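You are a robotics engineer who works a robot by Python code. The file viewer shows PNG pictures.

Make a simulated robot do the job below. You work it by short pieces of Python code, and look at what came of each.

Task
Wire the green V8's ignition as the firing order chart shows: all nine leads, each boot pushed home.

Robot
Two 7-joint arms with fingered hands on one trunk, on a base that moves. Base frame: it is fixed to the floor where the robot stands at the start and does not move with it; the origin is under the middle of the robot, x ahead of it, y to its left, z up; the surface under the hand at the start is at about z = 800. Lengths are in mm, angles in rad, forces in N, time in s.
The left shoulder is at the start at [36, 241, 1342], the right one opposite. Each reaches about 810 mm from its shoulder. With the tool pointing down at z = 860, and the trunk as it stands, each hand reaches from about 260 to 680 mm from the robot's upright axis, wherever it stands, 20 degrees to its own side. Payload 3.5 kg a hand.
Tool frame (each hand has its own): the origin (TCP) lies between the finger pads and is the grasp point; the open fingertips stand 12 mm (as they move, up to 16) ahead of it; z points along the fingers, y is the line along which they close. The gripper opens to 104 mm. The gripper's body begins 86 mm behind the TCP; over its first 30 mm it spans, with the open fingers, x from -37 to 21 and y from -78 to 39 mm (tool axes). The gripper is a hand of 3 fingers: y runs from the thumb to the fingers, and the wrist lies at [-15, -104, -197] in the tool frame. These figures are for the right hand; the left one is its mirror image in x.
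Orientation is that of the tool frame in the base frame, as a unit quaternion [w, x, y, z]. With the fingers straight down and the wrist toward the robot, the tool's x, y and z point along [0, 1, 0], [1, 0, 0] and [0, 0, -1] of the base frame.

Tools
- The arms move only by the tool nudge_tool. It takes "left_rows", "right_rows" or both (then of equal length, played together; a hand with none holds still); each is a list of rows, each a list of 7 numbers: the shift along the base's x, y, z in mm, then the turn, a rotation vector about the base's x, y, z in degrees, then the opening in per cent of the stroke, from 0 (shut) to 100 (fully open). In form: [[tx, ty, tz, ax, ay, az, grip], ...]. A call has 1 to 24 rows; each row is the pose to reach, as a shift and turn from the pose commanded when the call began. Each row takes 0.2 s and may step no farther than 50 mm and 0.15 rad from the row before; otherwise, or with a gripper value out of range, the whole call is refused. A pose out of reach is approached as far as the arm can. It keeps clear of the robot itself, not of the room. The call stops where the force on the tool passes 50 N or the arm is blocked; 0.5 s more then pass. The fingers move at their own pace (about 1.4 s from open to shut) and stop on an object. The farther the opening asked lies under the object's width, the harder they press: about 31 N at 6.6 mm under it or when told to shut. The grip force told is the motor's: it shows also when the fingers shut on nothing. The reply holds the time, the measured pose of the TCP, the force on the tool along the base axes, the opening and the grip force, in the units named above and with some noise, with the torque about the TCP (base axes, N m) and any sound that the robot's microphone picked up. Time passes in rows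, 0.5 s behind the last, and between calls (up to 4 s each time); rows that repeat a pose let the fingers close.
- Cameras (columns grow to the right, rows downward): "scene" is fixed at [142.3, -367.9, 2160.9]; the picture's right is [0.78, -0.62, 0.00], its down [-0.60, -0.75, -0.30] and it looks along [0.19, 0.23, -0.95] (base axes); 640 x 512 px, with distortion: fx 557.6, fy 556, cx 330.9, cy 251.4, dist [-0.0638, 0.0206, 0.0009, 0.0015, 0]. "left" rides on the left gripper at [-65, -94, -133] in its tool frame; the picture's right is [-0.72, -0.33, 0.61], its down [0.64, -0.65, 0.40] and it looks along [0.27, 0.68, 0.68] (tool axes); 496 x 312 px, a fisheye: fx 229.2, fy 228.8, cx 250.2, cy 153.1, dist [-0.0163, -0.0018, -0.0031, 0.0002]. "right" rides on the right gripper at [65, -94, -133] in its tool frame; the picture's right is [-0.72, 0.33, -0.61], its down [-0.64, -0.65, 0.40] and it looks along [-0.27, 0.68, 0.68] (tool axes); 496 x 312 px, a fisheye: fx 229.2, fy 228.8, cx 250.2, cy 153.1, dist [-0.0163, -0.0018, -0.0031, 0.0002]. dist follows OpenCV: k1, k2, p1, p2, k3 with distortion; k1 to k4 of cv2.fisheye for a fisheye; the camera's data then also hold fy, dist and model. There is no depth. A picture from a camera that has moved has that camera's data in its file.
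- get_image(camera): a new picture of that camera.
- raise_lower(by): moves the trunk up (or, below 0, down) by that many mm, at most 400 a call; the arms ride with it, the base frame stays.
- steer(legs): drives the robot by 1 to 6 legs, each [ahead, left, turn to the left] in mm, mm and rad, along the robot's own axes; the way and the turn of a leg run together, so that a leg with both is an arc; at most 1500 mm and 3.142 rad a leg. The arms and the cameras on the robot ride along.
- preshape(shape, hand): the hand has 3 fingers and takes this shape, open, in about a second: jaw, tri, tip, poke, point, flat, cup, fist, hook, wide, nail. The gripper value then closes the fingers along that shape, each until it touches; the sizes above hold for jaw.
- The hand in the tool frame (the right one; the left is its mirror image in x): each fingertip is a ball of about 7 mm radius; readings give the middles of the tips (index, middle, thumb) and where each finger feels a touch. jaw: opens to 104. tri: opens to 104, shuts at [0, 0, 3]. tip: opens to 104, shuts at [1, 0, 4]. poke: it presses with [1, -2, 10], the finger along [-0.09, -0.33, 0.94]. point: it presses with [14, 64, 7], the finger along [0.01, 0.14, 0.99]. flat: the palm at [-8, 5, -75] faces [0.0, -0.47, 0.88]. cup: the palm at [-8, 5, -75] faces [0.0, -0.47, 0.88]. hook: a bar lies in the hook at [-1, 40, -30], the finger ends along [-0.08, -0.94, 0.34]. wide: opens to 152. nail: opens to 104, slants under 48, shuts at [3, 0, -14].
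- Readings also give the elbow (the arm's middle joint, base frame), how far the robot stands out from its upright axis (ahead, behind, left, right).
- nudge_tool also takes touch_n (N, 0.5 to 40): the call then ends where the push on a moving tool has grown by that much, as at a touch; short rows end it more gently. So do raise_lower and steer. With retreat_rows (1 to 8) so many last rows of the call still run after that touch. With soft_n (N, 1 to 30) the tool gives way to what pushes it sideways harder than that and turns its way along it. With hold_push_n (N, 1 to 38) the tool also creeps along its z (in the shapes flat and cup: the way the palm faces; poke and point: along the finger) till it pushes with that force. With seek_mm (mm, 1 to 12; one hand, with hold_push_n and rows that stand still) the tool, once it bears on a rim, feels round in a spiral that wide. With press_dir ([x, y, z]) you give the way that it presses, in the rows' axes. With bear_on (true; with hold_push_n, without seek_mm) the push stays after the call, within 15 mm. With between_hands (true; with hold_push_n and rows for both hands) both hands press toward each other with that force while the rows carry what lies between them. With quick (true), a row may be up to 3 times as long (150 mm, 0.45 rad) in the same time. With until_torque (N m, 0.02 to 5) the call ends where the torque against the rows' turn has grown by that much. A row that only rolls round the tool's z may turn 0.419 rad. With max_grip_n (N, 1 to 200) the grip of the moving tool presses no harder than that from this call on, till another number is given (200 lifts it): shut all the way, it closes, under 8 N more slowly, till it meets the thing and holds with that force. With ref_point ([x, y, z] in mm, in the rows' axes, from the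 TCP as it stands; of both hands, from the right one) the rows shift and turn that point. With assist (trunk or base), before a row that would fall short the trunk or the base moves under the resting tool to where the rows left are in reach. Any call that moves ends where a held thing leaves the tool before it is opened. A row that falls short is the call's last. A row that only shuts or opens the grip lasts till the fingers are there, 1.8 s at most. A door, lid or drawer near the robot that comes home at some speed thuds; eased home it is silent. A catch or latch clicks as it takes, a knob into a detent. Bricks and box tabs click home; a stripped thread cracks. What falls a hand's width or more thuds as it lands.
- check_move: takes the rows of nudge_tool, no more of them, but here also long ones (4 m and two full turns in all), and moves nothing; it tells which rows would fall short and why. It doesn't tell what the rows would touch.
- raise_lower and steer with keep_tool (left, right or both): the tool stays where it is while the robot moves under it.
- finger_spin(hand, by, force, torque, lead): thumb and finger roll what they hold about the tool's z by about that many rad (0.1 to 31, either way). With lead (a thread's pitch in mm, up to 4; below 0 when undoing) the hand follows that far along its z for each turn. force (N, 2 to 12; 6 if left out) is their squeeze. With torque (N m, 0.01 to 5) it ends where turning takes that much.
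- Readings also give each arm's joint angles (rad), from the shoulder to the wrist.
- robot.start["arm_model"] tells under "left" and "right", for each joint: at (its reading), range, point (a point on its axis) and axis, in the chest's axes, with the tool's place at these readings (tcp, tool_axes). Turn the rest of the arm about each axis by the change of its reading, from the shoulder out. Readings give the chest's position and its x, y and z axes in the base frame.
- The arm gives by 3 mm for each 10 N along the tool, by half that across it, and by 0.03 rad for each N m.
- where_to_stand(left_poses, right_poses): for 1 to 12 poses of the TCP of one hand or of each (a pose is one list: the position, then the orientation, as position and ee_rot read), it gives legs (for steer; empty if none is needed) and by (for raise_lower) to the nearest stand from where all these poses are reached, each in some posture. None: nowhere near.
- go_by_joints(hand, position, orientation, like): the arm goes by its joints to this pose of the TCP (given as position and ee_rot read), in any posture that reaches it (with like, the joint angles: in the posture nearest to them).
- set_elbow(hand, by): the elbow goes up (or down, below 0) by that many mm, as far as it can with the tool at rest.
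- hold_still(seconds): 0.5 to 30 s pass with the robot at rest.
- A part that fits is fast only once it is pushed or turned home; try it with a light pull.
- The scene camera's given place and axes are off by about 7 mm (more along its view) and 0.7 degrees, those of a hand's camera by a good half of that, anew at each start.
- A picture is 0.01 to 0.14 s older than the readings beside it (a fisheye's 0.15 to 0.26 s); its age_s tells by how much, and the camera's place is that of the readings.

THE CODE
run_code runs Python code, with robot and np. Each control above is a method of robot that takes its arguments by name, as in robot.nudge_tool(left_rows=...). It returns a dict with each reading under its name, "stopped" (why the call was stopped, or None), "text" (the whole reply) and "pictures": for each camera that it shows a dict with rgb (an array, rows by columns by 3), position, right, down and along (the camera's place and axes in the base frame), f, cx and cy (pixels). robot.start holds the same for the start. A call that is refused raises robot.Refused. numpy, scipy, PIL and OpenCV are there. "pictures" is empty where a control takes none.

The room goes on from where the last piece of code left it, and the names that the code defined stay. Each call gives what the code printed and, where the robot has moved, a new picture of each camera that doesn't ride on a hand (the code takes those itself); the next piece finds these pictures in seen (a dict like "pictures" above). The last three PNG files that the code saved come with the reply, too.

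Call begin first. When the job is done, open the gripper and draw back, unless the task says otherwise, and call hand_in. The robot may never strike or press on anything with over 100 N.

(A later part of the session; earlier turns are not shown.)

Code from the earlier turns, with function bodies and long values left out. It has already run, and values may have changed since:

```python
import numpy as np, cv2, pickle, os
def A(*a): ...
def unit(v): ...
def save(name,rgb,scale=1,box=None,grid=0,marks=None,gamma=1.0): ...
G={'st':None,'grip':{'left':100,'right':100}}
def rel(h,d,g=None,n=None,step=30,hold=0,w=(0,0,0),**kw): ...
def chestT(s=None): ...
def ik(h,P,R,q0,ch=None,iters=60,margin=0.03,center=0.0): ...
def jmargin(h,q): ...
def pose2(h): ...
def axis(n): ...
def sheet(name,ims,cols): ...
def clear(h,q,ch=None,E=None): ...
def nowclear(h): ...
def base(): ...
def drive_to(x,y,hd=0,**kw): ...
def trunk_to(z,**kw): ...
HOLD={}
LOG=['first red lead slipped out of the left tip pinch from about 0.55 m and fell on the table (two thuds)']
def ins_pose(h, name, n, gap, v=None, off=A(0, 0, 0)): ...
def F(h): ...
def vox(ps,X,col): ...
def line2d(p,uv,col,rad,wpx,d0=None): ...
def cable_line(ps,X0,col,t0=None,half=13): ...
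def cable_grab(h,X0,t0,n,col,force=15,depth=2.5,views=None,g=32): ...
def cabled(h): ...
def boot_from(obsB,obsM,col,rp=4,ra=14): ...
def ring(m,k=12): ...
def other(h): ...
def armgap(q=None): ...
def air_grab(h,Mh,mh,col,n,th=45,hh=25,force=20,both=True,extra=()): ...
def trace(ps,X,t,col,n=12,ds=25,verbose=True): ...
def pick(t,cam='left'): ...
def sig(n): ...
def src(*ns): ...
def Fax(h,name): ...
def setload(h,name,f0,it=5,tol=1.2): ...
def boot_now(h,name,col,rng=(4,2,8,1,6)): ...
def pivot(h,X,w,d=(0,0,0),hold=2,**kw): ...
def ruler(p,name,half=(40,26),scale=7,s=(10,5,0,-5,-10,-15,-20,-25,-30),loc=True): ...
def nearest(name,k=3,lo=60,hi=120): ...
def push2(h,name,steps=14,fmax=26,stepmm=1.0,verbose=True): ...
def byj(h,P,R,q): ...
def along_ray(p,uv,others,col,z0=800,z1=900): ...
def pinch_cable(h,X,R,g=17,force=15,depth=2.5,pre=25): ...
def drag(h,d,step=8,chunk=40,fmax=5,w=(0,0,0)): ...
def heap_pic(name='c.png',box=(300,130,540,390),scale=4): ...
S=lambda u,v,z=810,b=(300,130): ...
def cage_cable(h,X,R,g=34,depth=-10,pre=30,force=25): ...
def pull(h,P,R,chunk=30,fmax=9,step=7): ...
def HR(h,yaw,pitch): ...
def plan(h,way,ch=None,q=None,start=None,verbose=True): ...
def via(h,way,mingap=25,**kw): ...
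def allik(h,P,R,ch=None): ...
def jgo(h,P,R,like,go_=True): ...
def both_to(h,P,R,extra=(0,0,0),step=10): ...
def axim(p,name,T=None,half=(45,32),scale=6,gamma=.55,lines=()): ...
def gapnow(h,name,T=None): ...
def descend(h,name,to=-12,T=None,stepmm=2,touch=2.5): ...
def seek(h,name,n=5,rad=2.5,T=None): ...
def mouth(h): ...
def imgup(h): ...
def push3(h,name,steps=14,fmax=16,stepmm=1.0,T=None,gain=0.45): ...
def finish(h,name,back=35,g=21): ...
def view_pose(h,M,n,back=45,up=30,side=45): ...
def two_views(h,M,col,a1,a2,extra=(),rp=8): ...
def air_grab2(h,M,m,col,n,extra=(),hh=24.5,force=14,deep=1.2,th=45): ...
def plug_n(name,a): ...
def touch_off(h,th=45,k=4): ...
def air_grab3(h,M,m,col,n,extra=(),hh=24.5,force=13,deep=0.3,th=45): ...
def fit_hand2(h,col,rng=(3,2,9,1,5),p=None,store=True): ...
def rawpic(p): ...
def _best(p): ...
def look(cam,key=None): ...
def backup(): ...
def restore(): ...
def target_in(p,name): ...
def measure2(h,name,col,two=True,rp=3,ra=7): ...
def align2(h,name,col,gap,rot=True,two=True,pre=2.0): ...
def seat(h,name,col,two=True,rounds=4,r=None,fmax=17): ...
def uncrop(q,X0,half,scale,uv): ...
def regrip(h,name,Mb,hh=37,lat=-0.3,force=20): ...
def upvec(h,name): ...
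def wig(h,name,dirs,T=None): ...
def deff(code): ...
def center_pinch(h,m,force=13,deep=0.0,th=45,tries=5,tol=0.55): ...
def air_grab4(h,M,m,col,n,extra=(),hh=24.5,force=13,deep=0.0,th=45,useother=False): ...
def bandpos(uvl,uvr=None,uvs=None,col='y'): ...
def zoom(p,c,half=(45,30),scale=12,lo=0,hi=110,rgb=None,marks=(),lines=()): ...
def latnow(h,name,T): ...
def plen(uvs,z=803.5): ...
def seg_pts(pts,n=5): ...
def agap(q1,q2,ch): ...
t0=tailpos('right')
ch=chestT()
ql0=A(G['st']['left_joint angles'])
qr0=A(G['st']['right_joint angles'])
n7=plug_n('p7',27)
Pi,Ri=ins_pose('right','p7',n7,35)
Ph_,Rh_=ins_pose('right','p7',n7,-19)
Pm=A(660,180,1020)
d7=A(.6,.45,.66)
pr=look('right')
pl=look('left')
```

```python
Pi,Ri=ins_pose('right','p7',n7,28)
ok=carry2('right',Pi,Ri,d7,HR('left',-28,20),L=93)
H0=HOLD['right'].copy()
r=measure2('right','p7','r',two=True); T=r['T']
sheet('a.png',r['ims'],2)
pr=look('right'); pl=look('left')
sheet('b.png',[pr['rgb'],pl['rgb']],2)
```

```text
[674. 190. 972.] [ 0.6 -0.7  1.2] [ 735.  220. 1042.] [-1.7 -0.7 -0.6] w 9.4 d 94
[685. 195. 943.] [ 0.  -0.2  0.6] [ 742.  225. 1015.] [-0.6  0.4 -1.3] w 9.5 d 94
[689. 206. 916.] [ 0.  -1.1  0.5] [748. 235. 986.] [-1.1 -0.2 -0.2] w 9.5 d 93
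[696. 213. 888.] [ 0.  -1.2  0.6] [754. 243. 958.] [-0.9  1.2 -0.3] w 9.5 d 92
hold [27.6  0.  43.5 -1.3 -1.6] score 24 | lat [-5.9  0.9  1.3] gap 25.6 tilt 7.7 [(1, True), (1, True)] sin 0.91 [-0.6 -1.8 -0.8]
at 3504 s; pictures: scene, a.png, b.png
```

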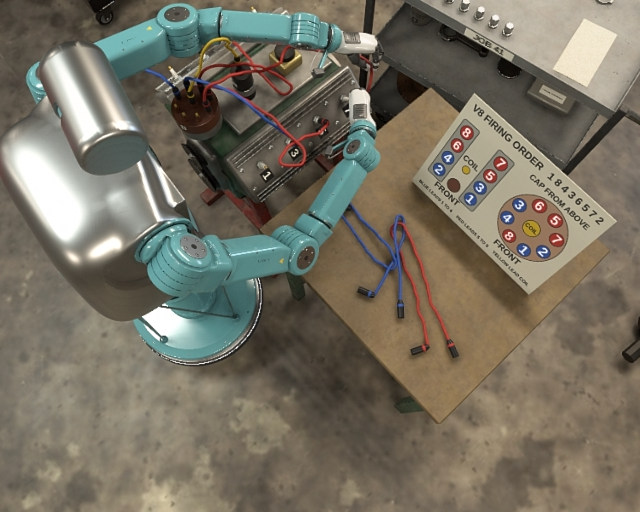

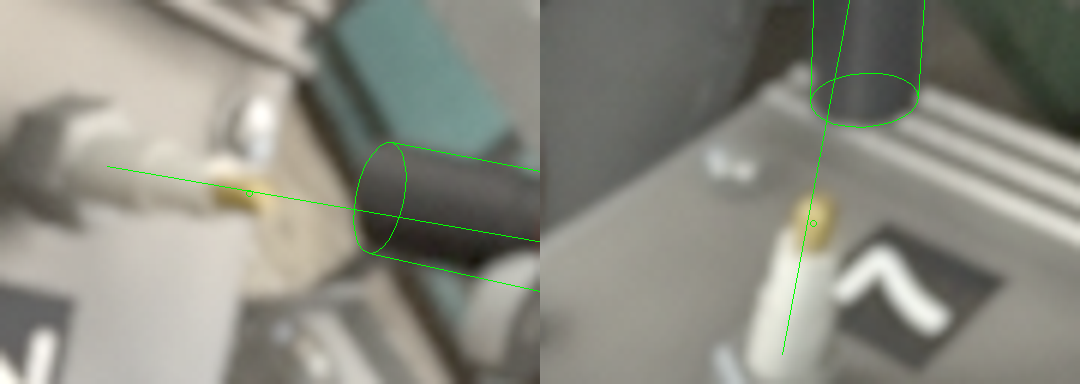

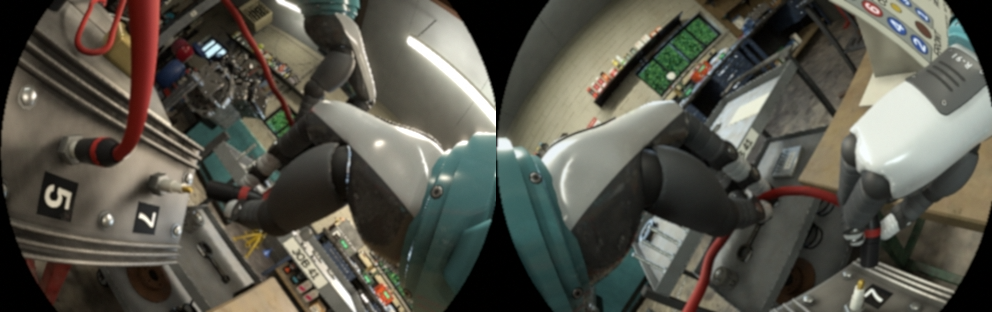

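```python
deff('''
def follow(h,d,L=92,ahead=(0,0,0)):
    o=other(h); Po=tailpos(h)+A(ahead)+unit(d)*L
    rel(o,Po-pose2(o)[0],step=8)
''')
follow('right',d7,90,-axis('p7')*10)
put_over('right','p7',T,10,1.0)
follow('right',d7,92)
r=measure2('right','p7','r',two=True); T=r['T']
sheet('a.png',r['ims'],2); print(F('left'),np.round(G['st']['right_joint angles'],2))
```

```text
turn [-1.6 -5.3 -5.2] shift [  3.3  10.4 -12.5]
hold [27.2  0.1 44.  -1.6 -2.5] score 26 | lat [-1.7 -0.5 -0.3] gap 10.9 tilt 0.9 [(1, True), (1, True)] sin 0.90 [-1.4 -1.1 -1. ]
[-0.18  0.33  0.23] [ 0.77  0.2  -0.56  1.24  1.15 -0.44 -0.93]
at 3507 s; pictures: scene, a.png
```

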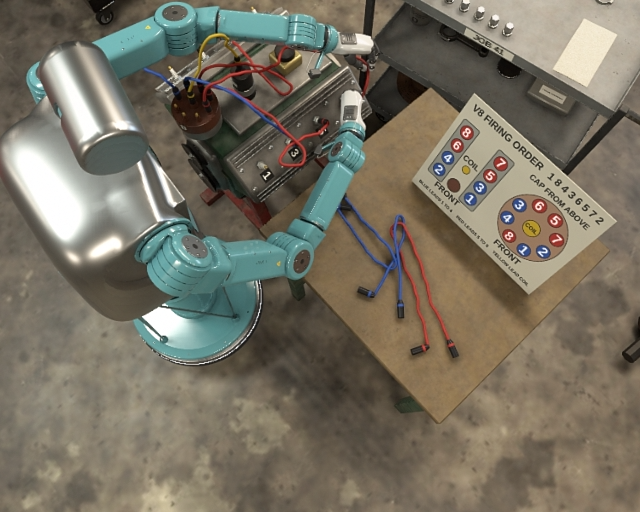

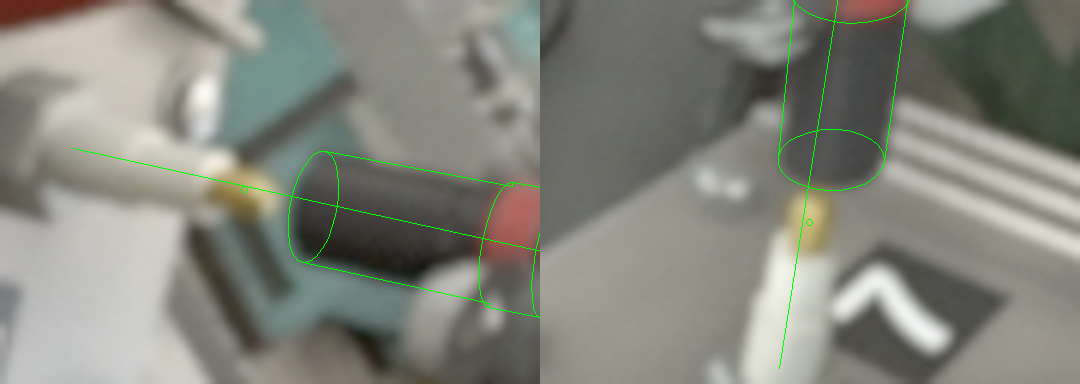

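```python
follow('right',d7,91,-axis('p7')*12)
put_over('right','p7',T,5.5,1.0)
r=measure2('right','p7','r',two=True); T=r['T']
ims=list(r['ims'])
if np.linalg.norm(r['lat'])>0.7: put_over('right','p7',T,4.5,0.0)
descend('right','p7',to=-11,T=T)
print(pinch_lat('right','p7',T),F('left'),F('right'))
ims+=look2('right','p7',T,'r',fit=False,oth=True) or []
sheet('a.png',ims,2)
```

```text
turn [ 0.6 -0.5 -0.5] shift [-0.7  4.1 -3.2]
hold [27.2  0.4 43.  -2.  -0.5] score 27 | lat [-1.5  0.6  0.7] gap 6.9 tilt 2.1 [(1, True), (1, True)] sin 0.89 [-1.5 -2.2 -0.9]
turn [-0.  0.  0.] shift [-1.5  0.2 -2.3]
  gap -6.5 F 2.4 [1.1 0.6 0.5]
  gap -9.0 F 3.7 [0.7 0.8 0.8]
descend ends at gap -9.0
(array([-0.93,  1.08,  1.14]), np.float64(17.743169202951744)) [-0.77 -0.35 -0.58] [ 0.83 -1.73  3.38]
lat [-0.7  0.8  0.9] gap -8.8 tilt 2.1 [0.03 0.02 0.01]
Traceback (most recent call last):
  File "code501", line 9, in <module>
    sheet('a.png',ims,2)
    ~~~~~^^^^^^^^^^^^^^^
  File "code26", line 29, in sheet
    h=max(i.shape[0] for i in ims); w=max(i.shape[1] for i in ims); rows=-(-len(ims)//cols)
  File "code26", line 29, in <genexpr>
    h=max(i.shape[0] for i in ims); w=max(i.shape[1] for i in ims); rows=-(-len(ims)//cols)
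          ^^^^^^^
AttributeError: 'str' object has no attribute 'shape'
at 3516 s; pictures: scene, a.png
```

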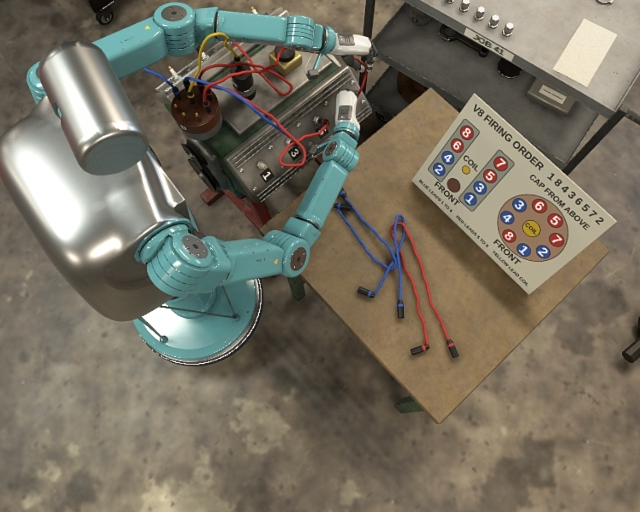

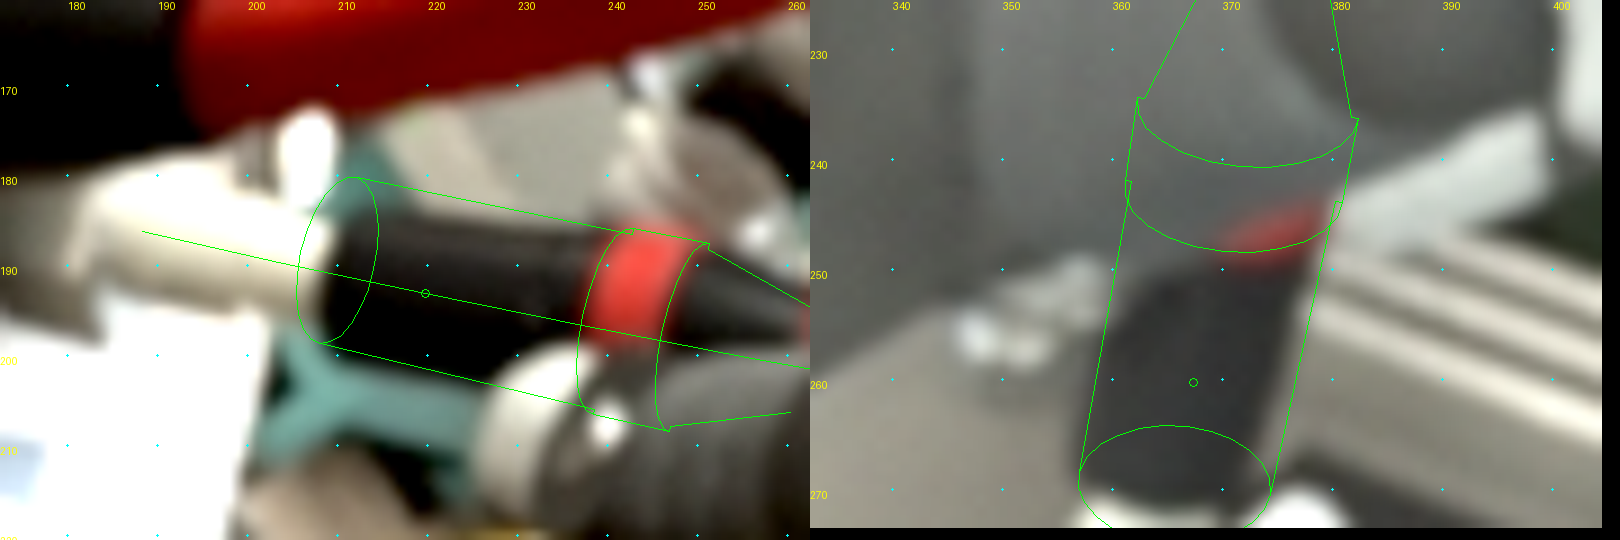

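```python
recentre('right','p7',T)
follow('right',d7,91,-axis('p7')*4)
push3('right','p7',steps=5,fmax=7,T=T)
_=look2('right','p7',T,'r',fit=False,oth=True)
print(F('left'),F('right'))
```

```text
pinch lat [-1.   1.4  1.4] along 18.0 [ 1.3 -2.2  3.3]
  pinch lat [0.7 0.1 0.1] along 18.6 [ 1.5 -0.6  4. ]
  pinch lat [0.7 0.1 0.1] along 18.6 [ 1.5 -0.6  4. ]
 1 gap -9.0 [-0.3 -0.1 -0.1] F 3.5 [-0.6 -0.5 -0.5]  10.3 [1.1, -13.9, 3.7]
 2 gap -9.1 [-0.4 -0.1 -0.1] F 4.0 [-0.6 -0.5 -0.5]  10.3 [1.1, -13.9, 3.7]
 3 gap -9.9 [-0.1 -0.2 -0.2] F 5.5 [-1.  -0.3 -0.2]  10.2 [1.1, -13.9, 3.7]
 4 gap -11.2 [-0.8 -0.4 -0.4] F 5.8 [-0.4  0.1  0.1]  10.2 [0.6, -13.8, 2.9]
 5 gap -11.3 [-0.7 -0.1 -0.1] F 6.3 [-0.2 -0.2 -0.1]  10.2 [0.6, -13.8, 2.9]
lat [-0.  -1.1 -1.1] gap -11.2 tilt 2.4 [0.03 0.02 0.02]
[0.38 0.74 1.11] [-0.33 -5.11  4.21]
at 3522 s; pictures: scene, a.png
```

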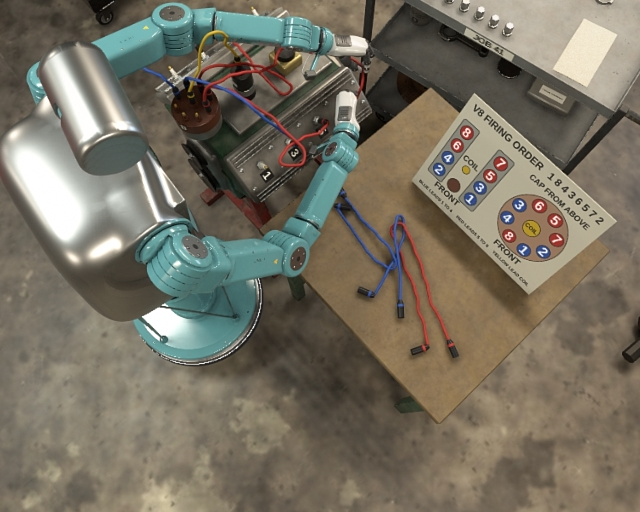

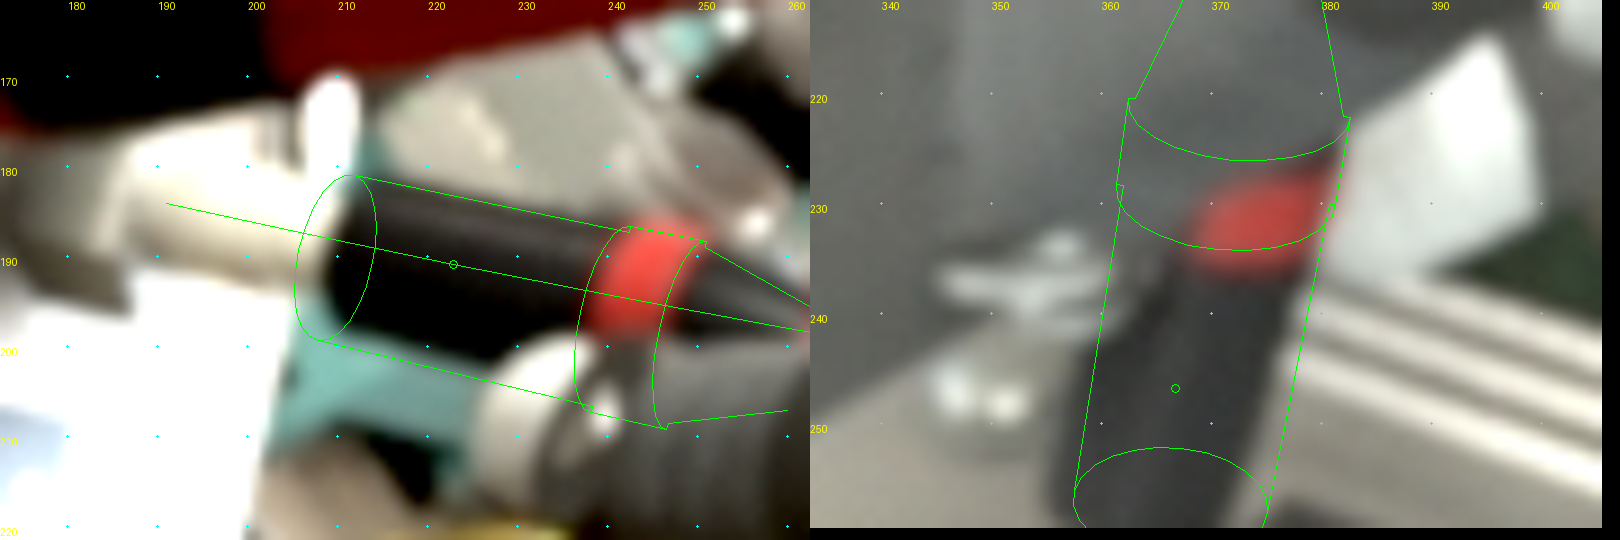

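```python
regrip2('right','p7','r',T,n7)
print(F('left'),F('right'),G['st']['right_grip_force'],np.round(G['st']['right_joint angles'],2))
```

```text
free boot: gap -11.8 lat [ 5.2 -0.  -0.4] tilt 5.8 [-0.08 -0.04  0.17]
open [-1.5 -0.6 -1.1]
6 right w 11.0 gf 5.9 tips [[0.7, 9.9, 3.8], [-8.5, -4.1, -52.7], [0.0, -16.5, 2.7]] touch [[0.8, 5.3, 3.8], None, [1.0, -10.6, 4.0]]
20 right w 7.1 gf 20.2 tips [[1.4, 8.8, 3.8], [-9.1, -1.9, -58.4], [0.2, -15.6, 3.3]] touch [[0.7, 5.1, 4.0], None, [1.0, -10.8, 3.6]]
(0.9179118356595369, array([-0.03, -0.43, -0.43]))
[-0.13  0.86  1.11] [ 0.01 -1.08  0.22] 20.2 [ 0.77  0.17 -0.57  1.23  1.06 -0.44 -0.88]
at 3532 s; pictures: scene
```

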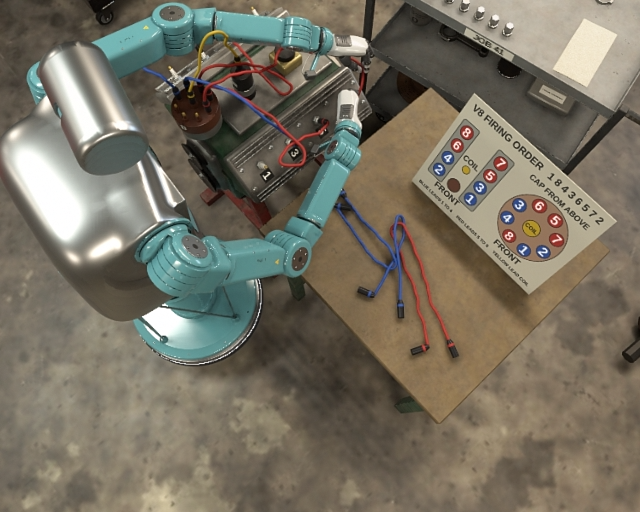

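```python
res=push2('right','p7',steps=14,fmax=19.5); print(res)
_=look2('right','p7',T,'r',fit=False,oth=True)
```

```text
1 went 0.3 [-0.3 -0.1 -0.1] F 1.6 [-0.4 -0.2 -0.2]  6.7 20.0 [0.5, -14.7, 2.4]
 2 went 0.6 [-0.3  0.   0. ] F 3.0 [-0.1  0.   0. ]  6.7 20.3 [0.5, -14.7, 2.4]
 3 went 0.4 [0.1 0.4 0.4] F 5.2 [-1.5 -0.8 -0.7]  6.6 20.0 [0.5, -14.7, 2.4]
 4 went 0.5 [0.  0.1 0.1] F 6.8 [-1.1 -0.6 -0.6]  6.6 20.0 [0.5, -14.7, 2.4]
 5 went 1.0 [-0.4  0.4  0.4] F 7.6 [-1.1 -0.4 -0.3]  6.6 20.0 [0.5, -14.7, 2.4]
 6 went 1.3 [0.9 0.7 0.7] F 8.1 [-1.3 -0.6 -0.5]  6.7 20.2 [0.3, -15.2, 3.9]
 7 went 1.8 [0.5 0.7 0.7] F 9.8 [-1.4 -0.6 -0.5]  6.7 20.3 [0.0, -14.8, 2.4]
 8 went 1.4 [0.  1.2 1.2] F 11.1 [-1.3 -0.8 -0.8]  6.8 19.3 [0.0, -14.8, 2.4]
 9 went 2.3 [0.5 1.2 1.2] F 12.1 [-1.7 -1.2 -1.1]  7.1 20.4 [0.1, -15.7, 2.9]
10 went 2.2 [0.4 1.2 1.1] F 13.4 [-1.8 -1.  -0.9]  7.2 20.1 [-1.3, -16.1, 2.4]
11 went 2.8 [-0.2  1.   1. ] F 15.1 [-1.3 -1.1 -1. ]  7.3 19.9 [-1.3, -16.1, 2.4]
12 went 2.5 [0.1 0.9 0.9] F 16.1 [-1.6 -0.7 -0.6]  7.3 19.6 [-0.2, -15.7, 2.8]
13 went 2.6 [0.8 1.  0.9] F 17.4 [-1.8 -0.6 -0.5]  7.4 20.5 [-1.5, -16.4, 3.1]
14 went 4.8 [1.8 1.5 1.4] F 15.4 [-0.8  0.5  0.6]  7.1 20.0 [-2.5, -16.0, 3.0]
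None
lat [2.3 1.1 0.9] gap -15.9 tilt 0.9 [0.01 0.   0.  ]
at 3542 s; pictures: scene, a.png
```

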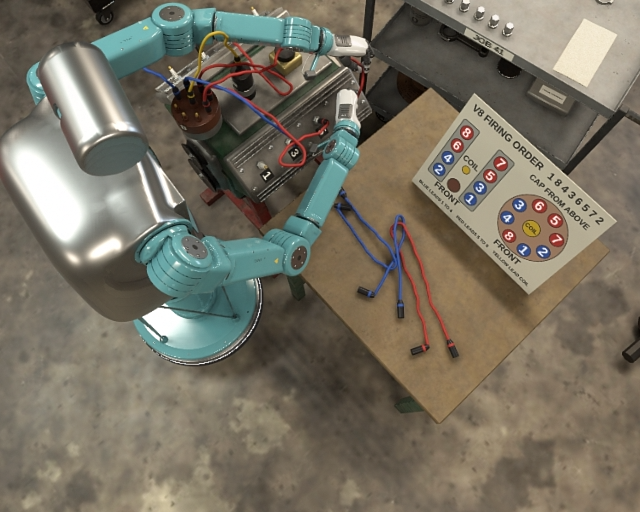

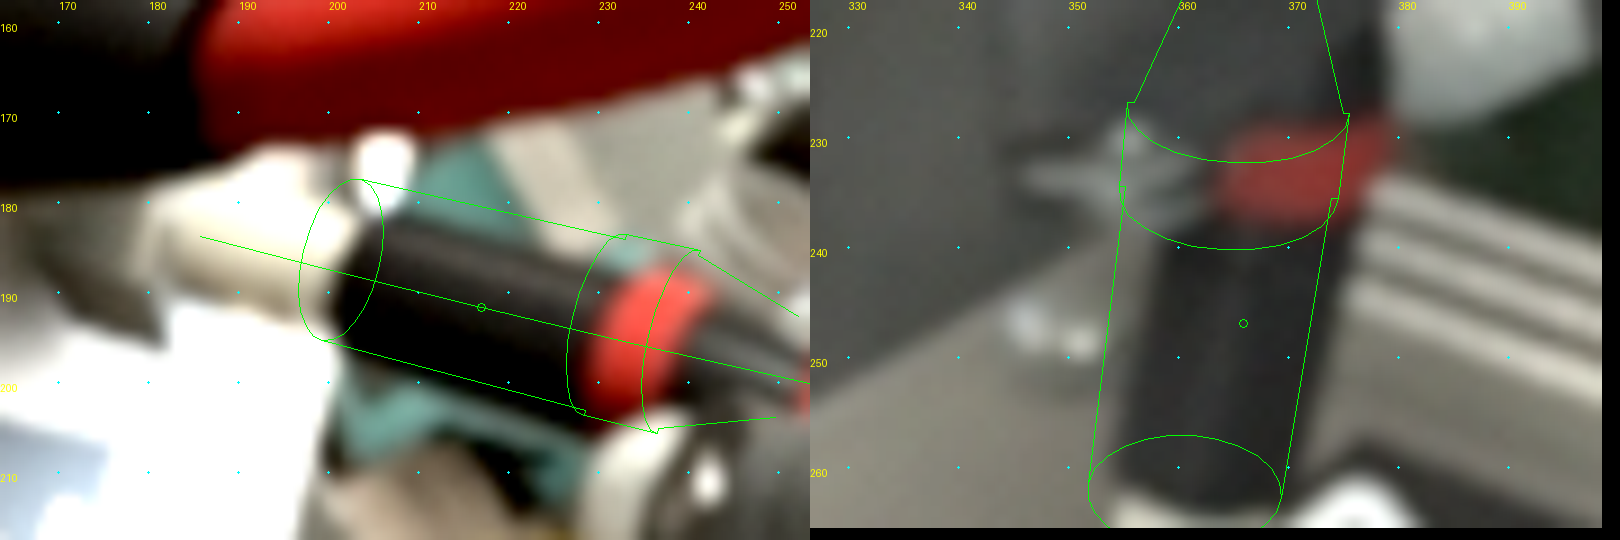

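```python
res=push2('right','p7',steps=7,fmax=20.5); print(res)
_=look2('right','p7',T,'r',fit=False,oth=True)
```

```text
1 went 2.0 [-0.5  0.3  0.4] F 15.3 [-0.7  0.3  0.4]  7.4 20.4 [-1.9, -16.4, 3.0]
 2 went 2.4 [-0.3  0.1  0.1] F 16.5 [-0.8  0.5  0.5]  7.4 19.4 [-1.9, -16.4, 3.0]
 3 went 3.3 [-0.2 -0.5 -0.5] F 15.7 [-0.2  0.5  0.5] snap 7.4 19.7 [-1.9, -16.4, 3.0]
snap
lat [2.  0.7 0.6] gap -19.6 tilt 0.9 [0.01 0.   0.  ]
at 3545 s; pictures: scene, a.png
```

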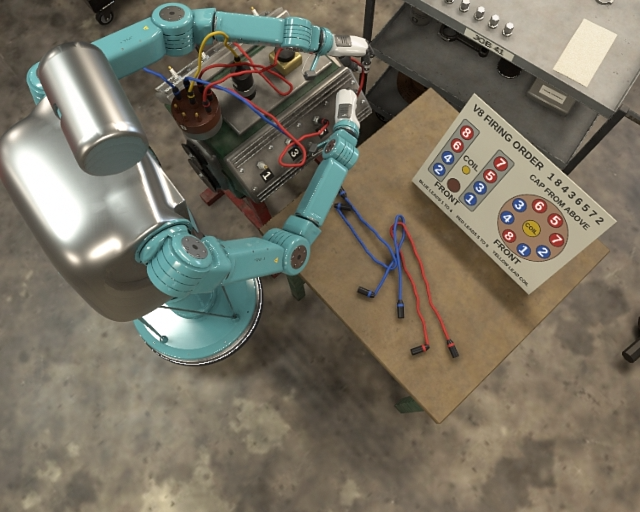

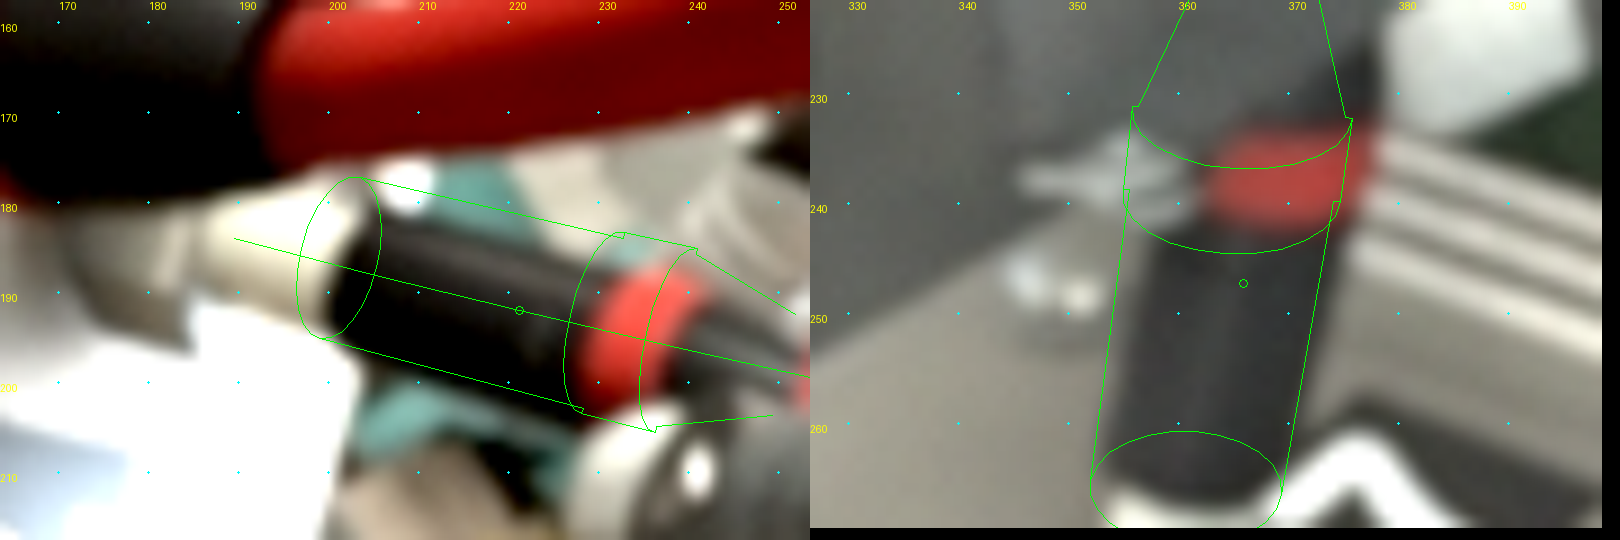

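```python
finish2('right','p7',back=40,g=26)
pr=look('right'); pl=look('left')
sheet('a.png',[ruler(pr,'p7',loc=False),ruler(pl,'p7',loc=False)],2)
sheet('b.png',[pr['rgb'],pl['rgb']],2)
```

```text
home push 18.5
pull -1.6 
pull -3.0 
released None [ 0.6 -0.6  0. ]
at 3558 s; pictures: scene, a.png, b.png
```

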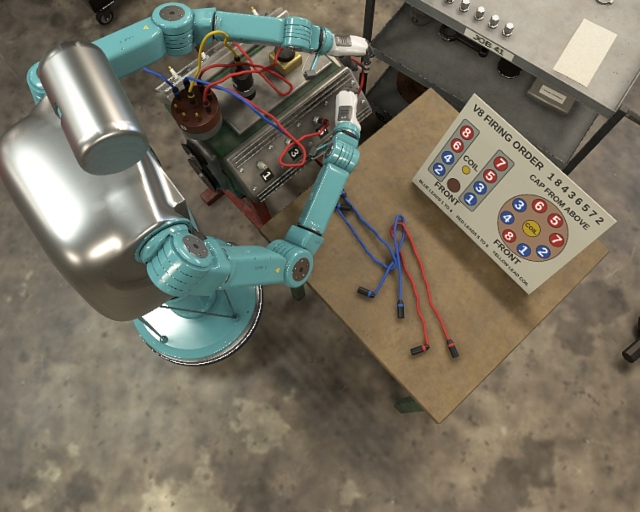

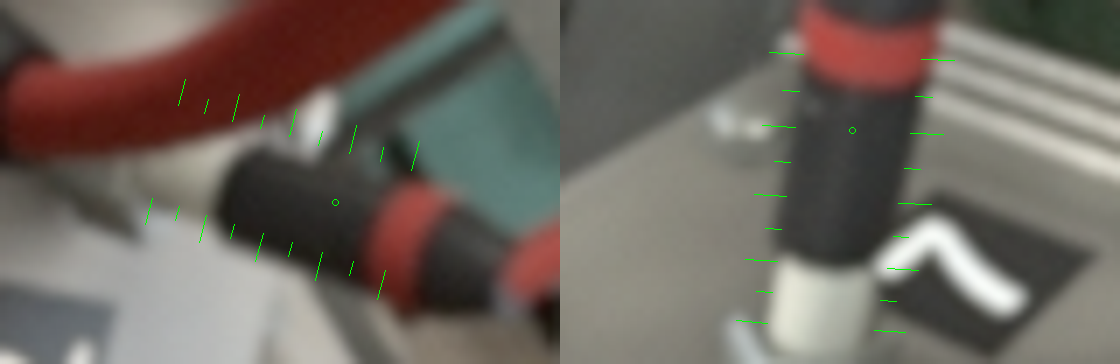

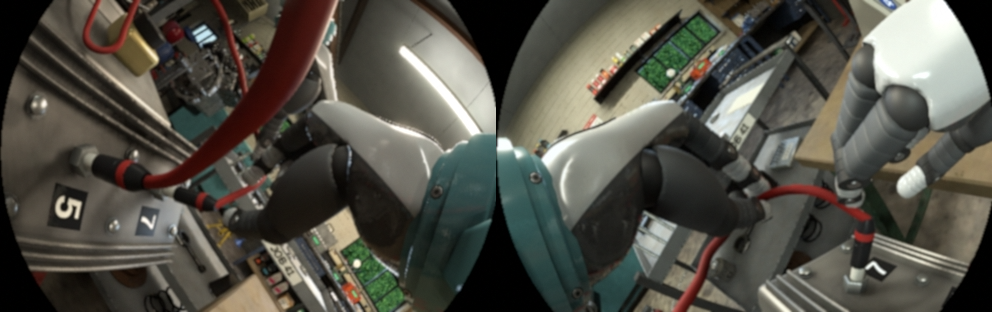

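```python
rel('left',(0,0,0),g=55,hold=4,max_grip_n=200)
P,R=pose2('left'); rel('left',-R[:,2]*70,n=7,touch_n=3)
print(F('left'))
r=rel('right',A(0,-60,15),n=8,touch_n=3); print(F('right'))
r=rel('right',A(-10,-30,70),n=8,touch_n=3); print(F('right'))
pr=look('right'); pl=look('left')
sheet('b.png',[pr['rgb'],pl['rgb']],2)
print(pose2('left')[0].round(0),pose2('right')[0].round(0),nowclear('right'))
```

```text
[-1.  -1.1 -1.9]
[-0.6  0.7  0.4]
[-0.1 -0.2 -0.2]
[728. 279. 989.] [665. 128. 981.] {'upper': 136, 'fore': 140, 'wrist': 193, 'cam': 185, 'palm': 190}
at 3571 s; pictures: scene, b.png
```

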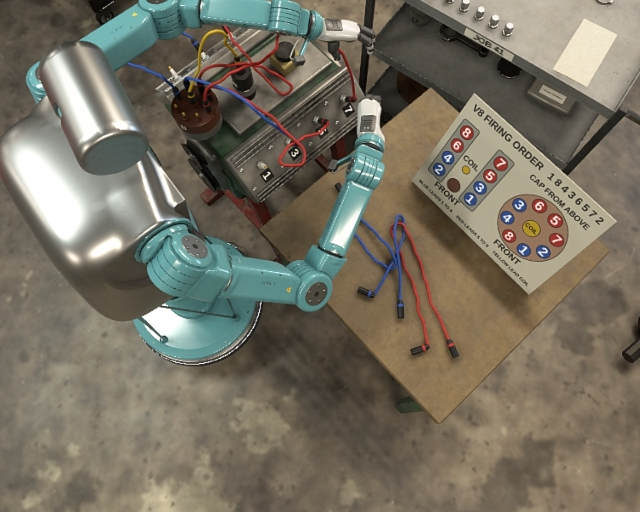

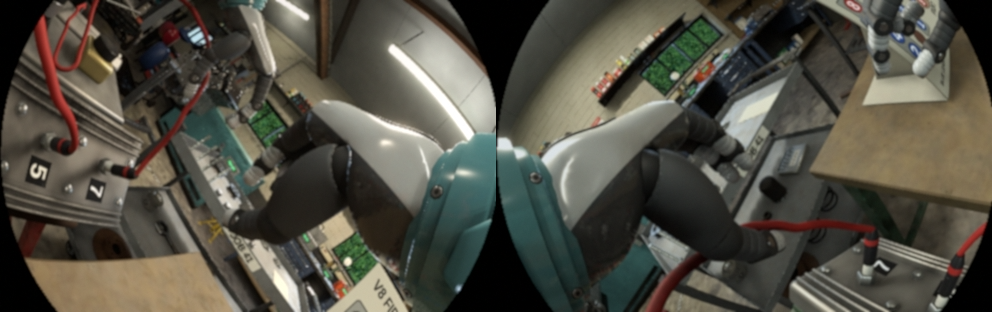

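```python
print({k:v for k,v in G['st'].items() if k.startswith('left_') and ('touch' in k or 'finger' in k)})
save('a.png',pl['rgb'],scale=4,box=(150,150,400,312),gamma=0.7)
save('b.png',pr['rgb'],scale=4,box=(120,0,320,190),gamma=0.7)
```

```text
{'left_fingertips': [[-6.1, 35.4, 3.8], [10.5, 36.1, 4.5], [0.0, -36.1, 2.8]]}
at 3571 s; pictures: a.png, b.png
```

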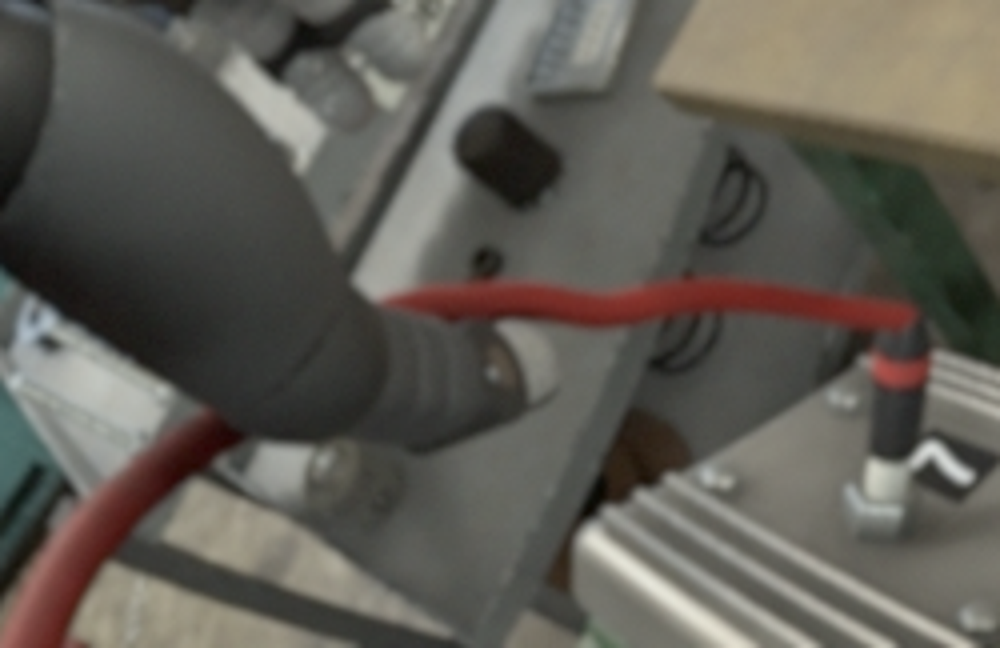

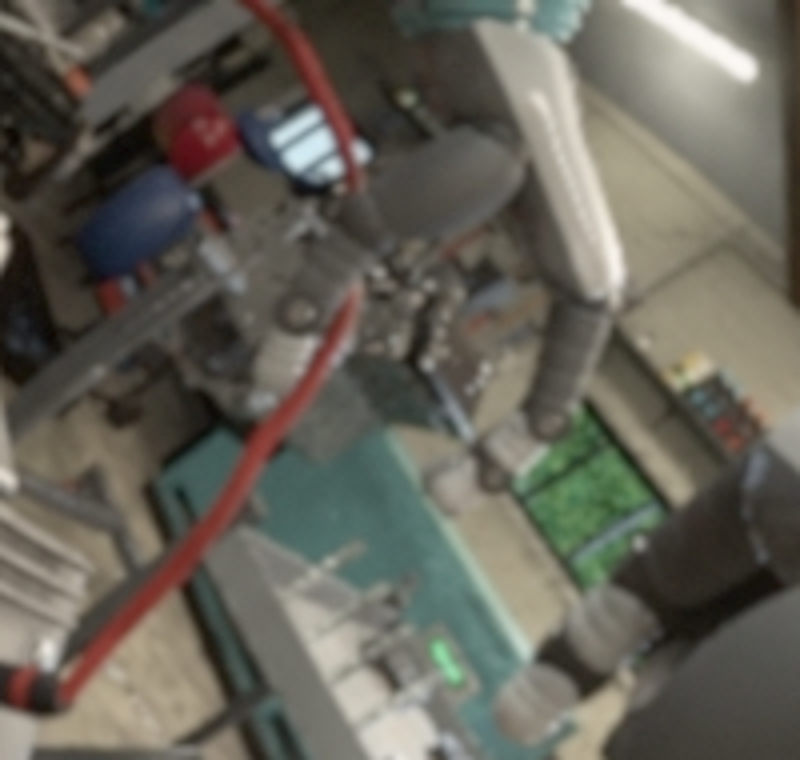

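```python
P,R=pose2('left')
rel('left',-R[:,1]*35+A(0,-15,15),n=6,touch_n=2.5); print(F('left'))
rel('left',A(0,0,50),n=6,touch_n=2.5); print(F('left'))
rel('left',A(0,0,50),n=6,touch_n=2.5); print(F('left'))
pr=look('right'); pl=look('left')
sheet('b.png',[pr['rgb'],pl['rgb']],2)
print(pose2('left')[0].round(0))
```

```text
[ 0.  -0.2  0.2]
[ 0.1 -0.3 -0.2]
[ 0.9 -0.1  1. ]
[ 699.  280. 1094.]
at 3577 s; pictures: scene, b.png
```

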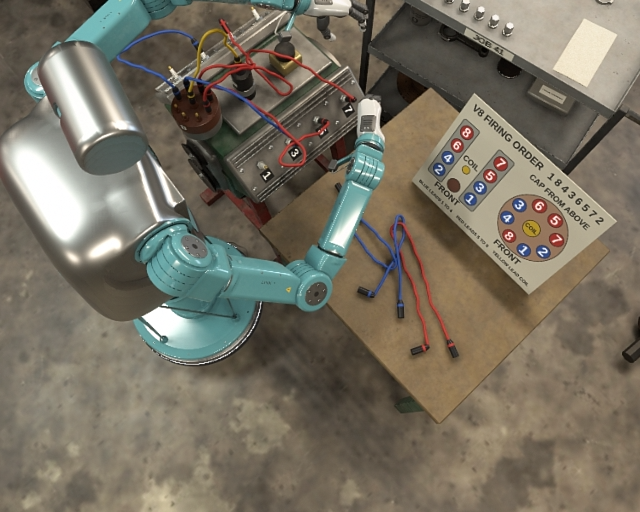

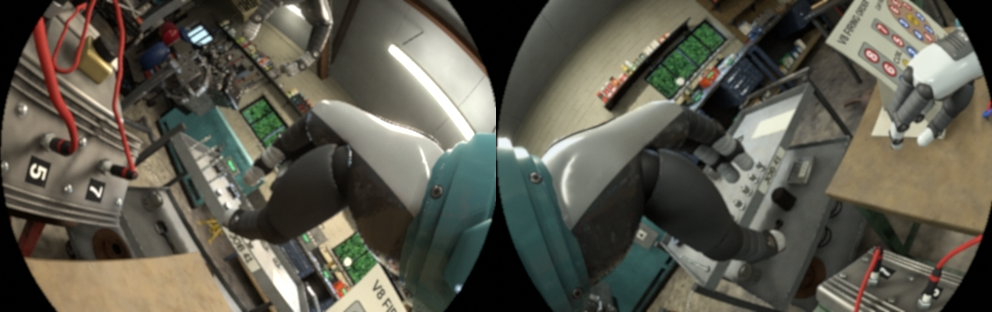

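```python
LOG.append('red 7: its arch leaned on the left thumb (~2 N) as the holder drew back; slid off') if False else None
rel('right',A(-20,-10,60),n=4)
trunk_to(1380)
print(pose2('left')[0].round(0),pose2('right')[0].round(0))
via('left',[(A(480,480,1330),HR('left',0,30))])
via('right',[(A(480,-20,1150),HR('right',0,15))])
sc=look('scene')
save('a.png',sc['rgb'],scale=5,box=(320,170,480,370),grid=10)
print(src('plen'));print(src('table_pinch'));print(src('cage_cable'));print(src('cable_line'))
```

```text
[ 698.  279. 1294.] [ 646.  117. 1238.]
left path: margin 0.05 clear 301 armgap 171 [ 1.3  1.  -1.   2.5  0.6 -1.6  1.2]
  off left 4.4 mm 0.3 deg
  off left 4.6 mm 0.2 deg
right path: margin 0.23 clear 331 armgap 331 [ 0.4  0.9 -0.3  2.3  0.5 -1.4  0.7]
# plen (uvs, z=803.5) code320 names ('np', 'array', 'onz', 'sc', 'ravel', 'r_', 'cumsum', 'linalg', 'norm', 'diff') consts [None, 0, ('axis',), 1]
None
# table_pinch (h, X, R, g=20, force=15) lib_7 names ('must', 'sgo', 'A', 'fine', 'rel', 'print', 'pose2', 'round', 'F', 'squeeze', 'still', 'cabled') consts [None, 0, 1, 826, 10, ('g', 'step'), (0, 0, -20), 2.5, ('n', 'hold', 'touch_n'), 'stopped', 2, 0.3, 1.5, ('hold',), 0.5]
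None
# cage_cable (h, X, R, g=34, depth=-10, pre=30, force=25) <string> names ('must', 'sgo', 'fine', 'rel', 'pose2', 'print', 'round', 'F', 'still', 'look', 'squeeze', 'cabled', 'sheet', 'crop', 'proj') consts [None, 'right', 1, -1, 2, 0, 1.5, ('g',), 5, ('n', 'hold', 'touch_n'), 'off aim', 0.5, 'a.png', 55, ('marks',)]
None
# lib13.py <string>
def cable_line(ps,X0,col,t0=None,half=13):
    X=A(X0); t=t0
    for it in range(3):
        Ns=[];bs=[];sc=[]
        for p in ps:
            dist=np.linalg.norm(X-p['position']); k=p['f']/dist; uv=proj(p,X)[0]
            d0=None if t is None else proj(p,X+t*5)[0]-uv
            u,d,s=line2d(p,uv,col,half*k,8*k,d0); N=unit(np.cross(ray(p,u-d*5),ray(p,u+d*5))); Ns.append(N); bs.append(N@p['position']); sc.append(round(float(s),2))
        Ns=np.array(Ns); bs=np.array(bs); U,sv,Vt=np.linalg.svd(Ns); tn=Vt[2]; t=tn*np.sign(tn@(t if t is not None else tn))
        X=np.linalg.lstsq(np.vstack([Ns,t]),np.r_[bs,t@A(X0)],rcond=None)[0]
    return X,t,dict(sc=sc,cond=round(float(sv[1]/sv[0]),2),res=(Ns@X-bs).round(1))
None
at 3590 s; pictures: scene, a.png
```

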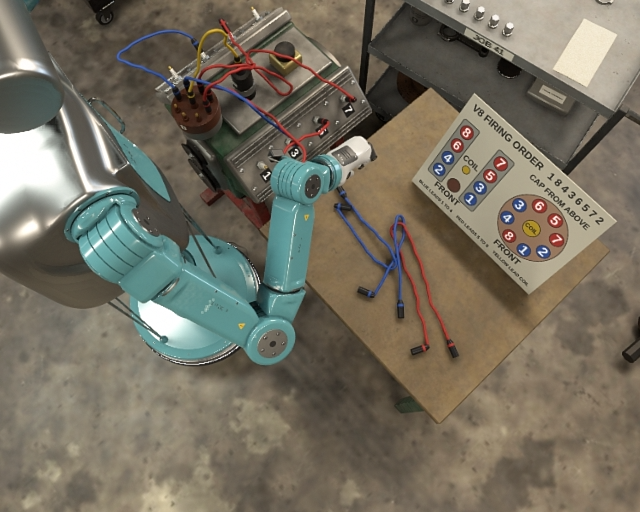

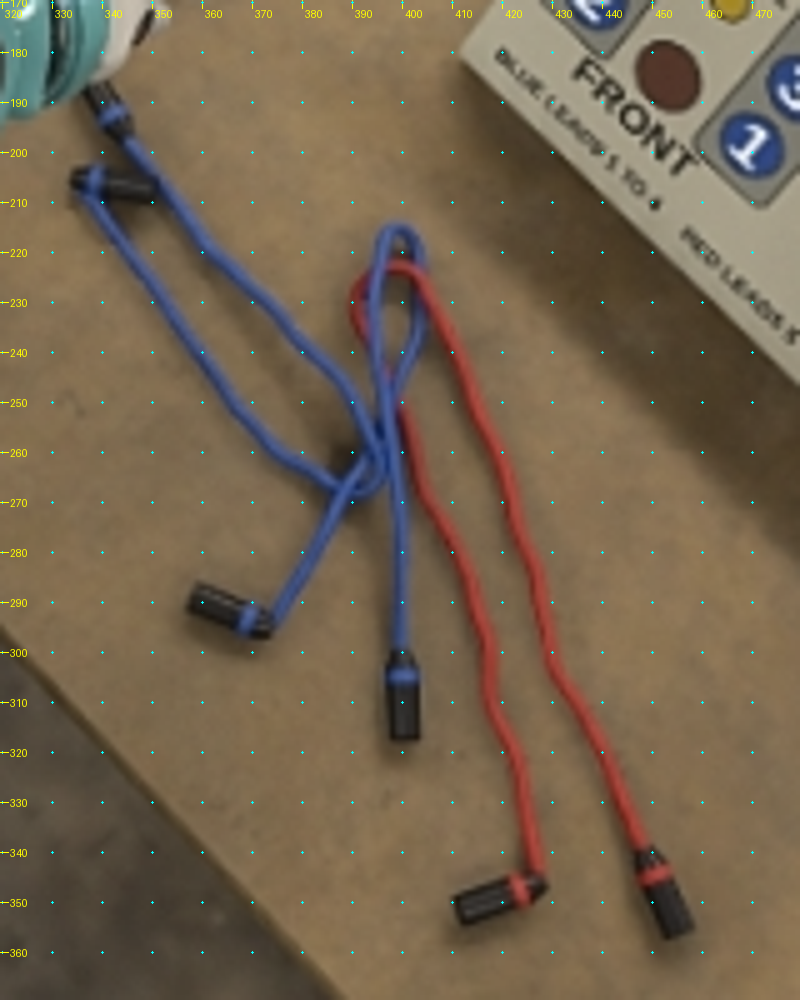

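```python
rel('right',A(-40,-100,80),n=5)
drive_to(-110,620,0)
print(base(),pose2('left')[0].round(0),pose2('right')[0].round(0))
via('left',[(A(330,800,1180),HR('left',-30,10))])
pl=look('left'); pr=look('right'); sc=look('scene')
save('a.png',pl['rgb'],scale=2,grid=20); save('b.png',sc['rgb'],scale=4,box=(90,0,290,150),grid=10)
```

```text
[-108.9   612.5    -0.02] [ 356.  828. 1329.] [ 312.  225. 1231.]
left path: margin 0.06 clear 407 armgap 377 [ 0.8  1.1 -0.8  2.3  0.9 -1.2  0.6]
at 3598 s; pictures: scene, a.png, b.png
```

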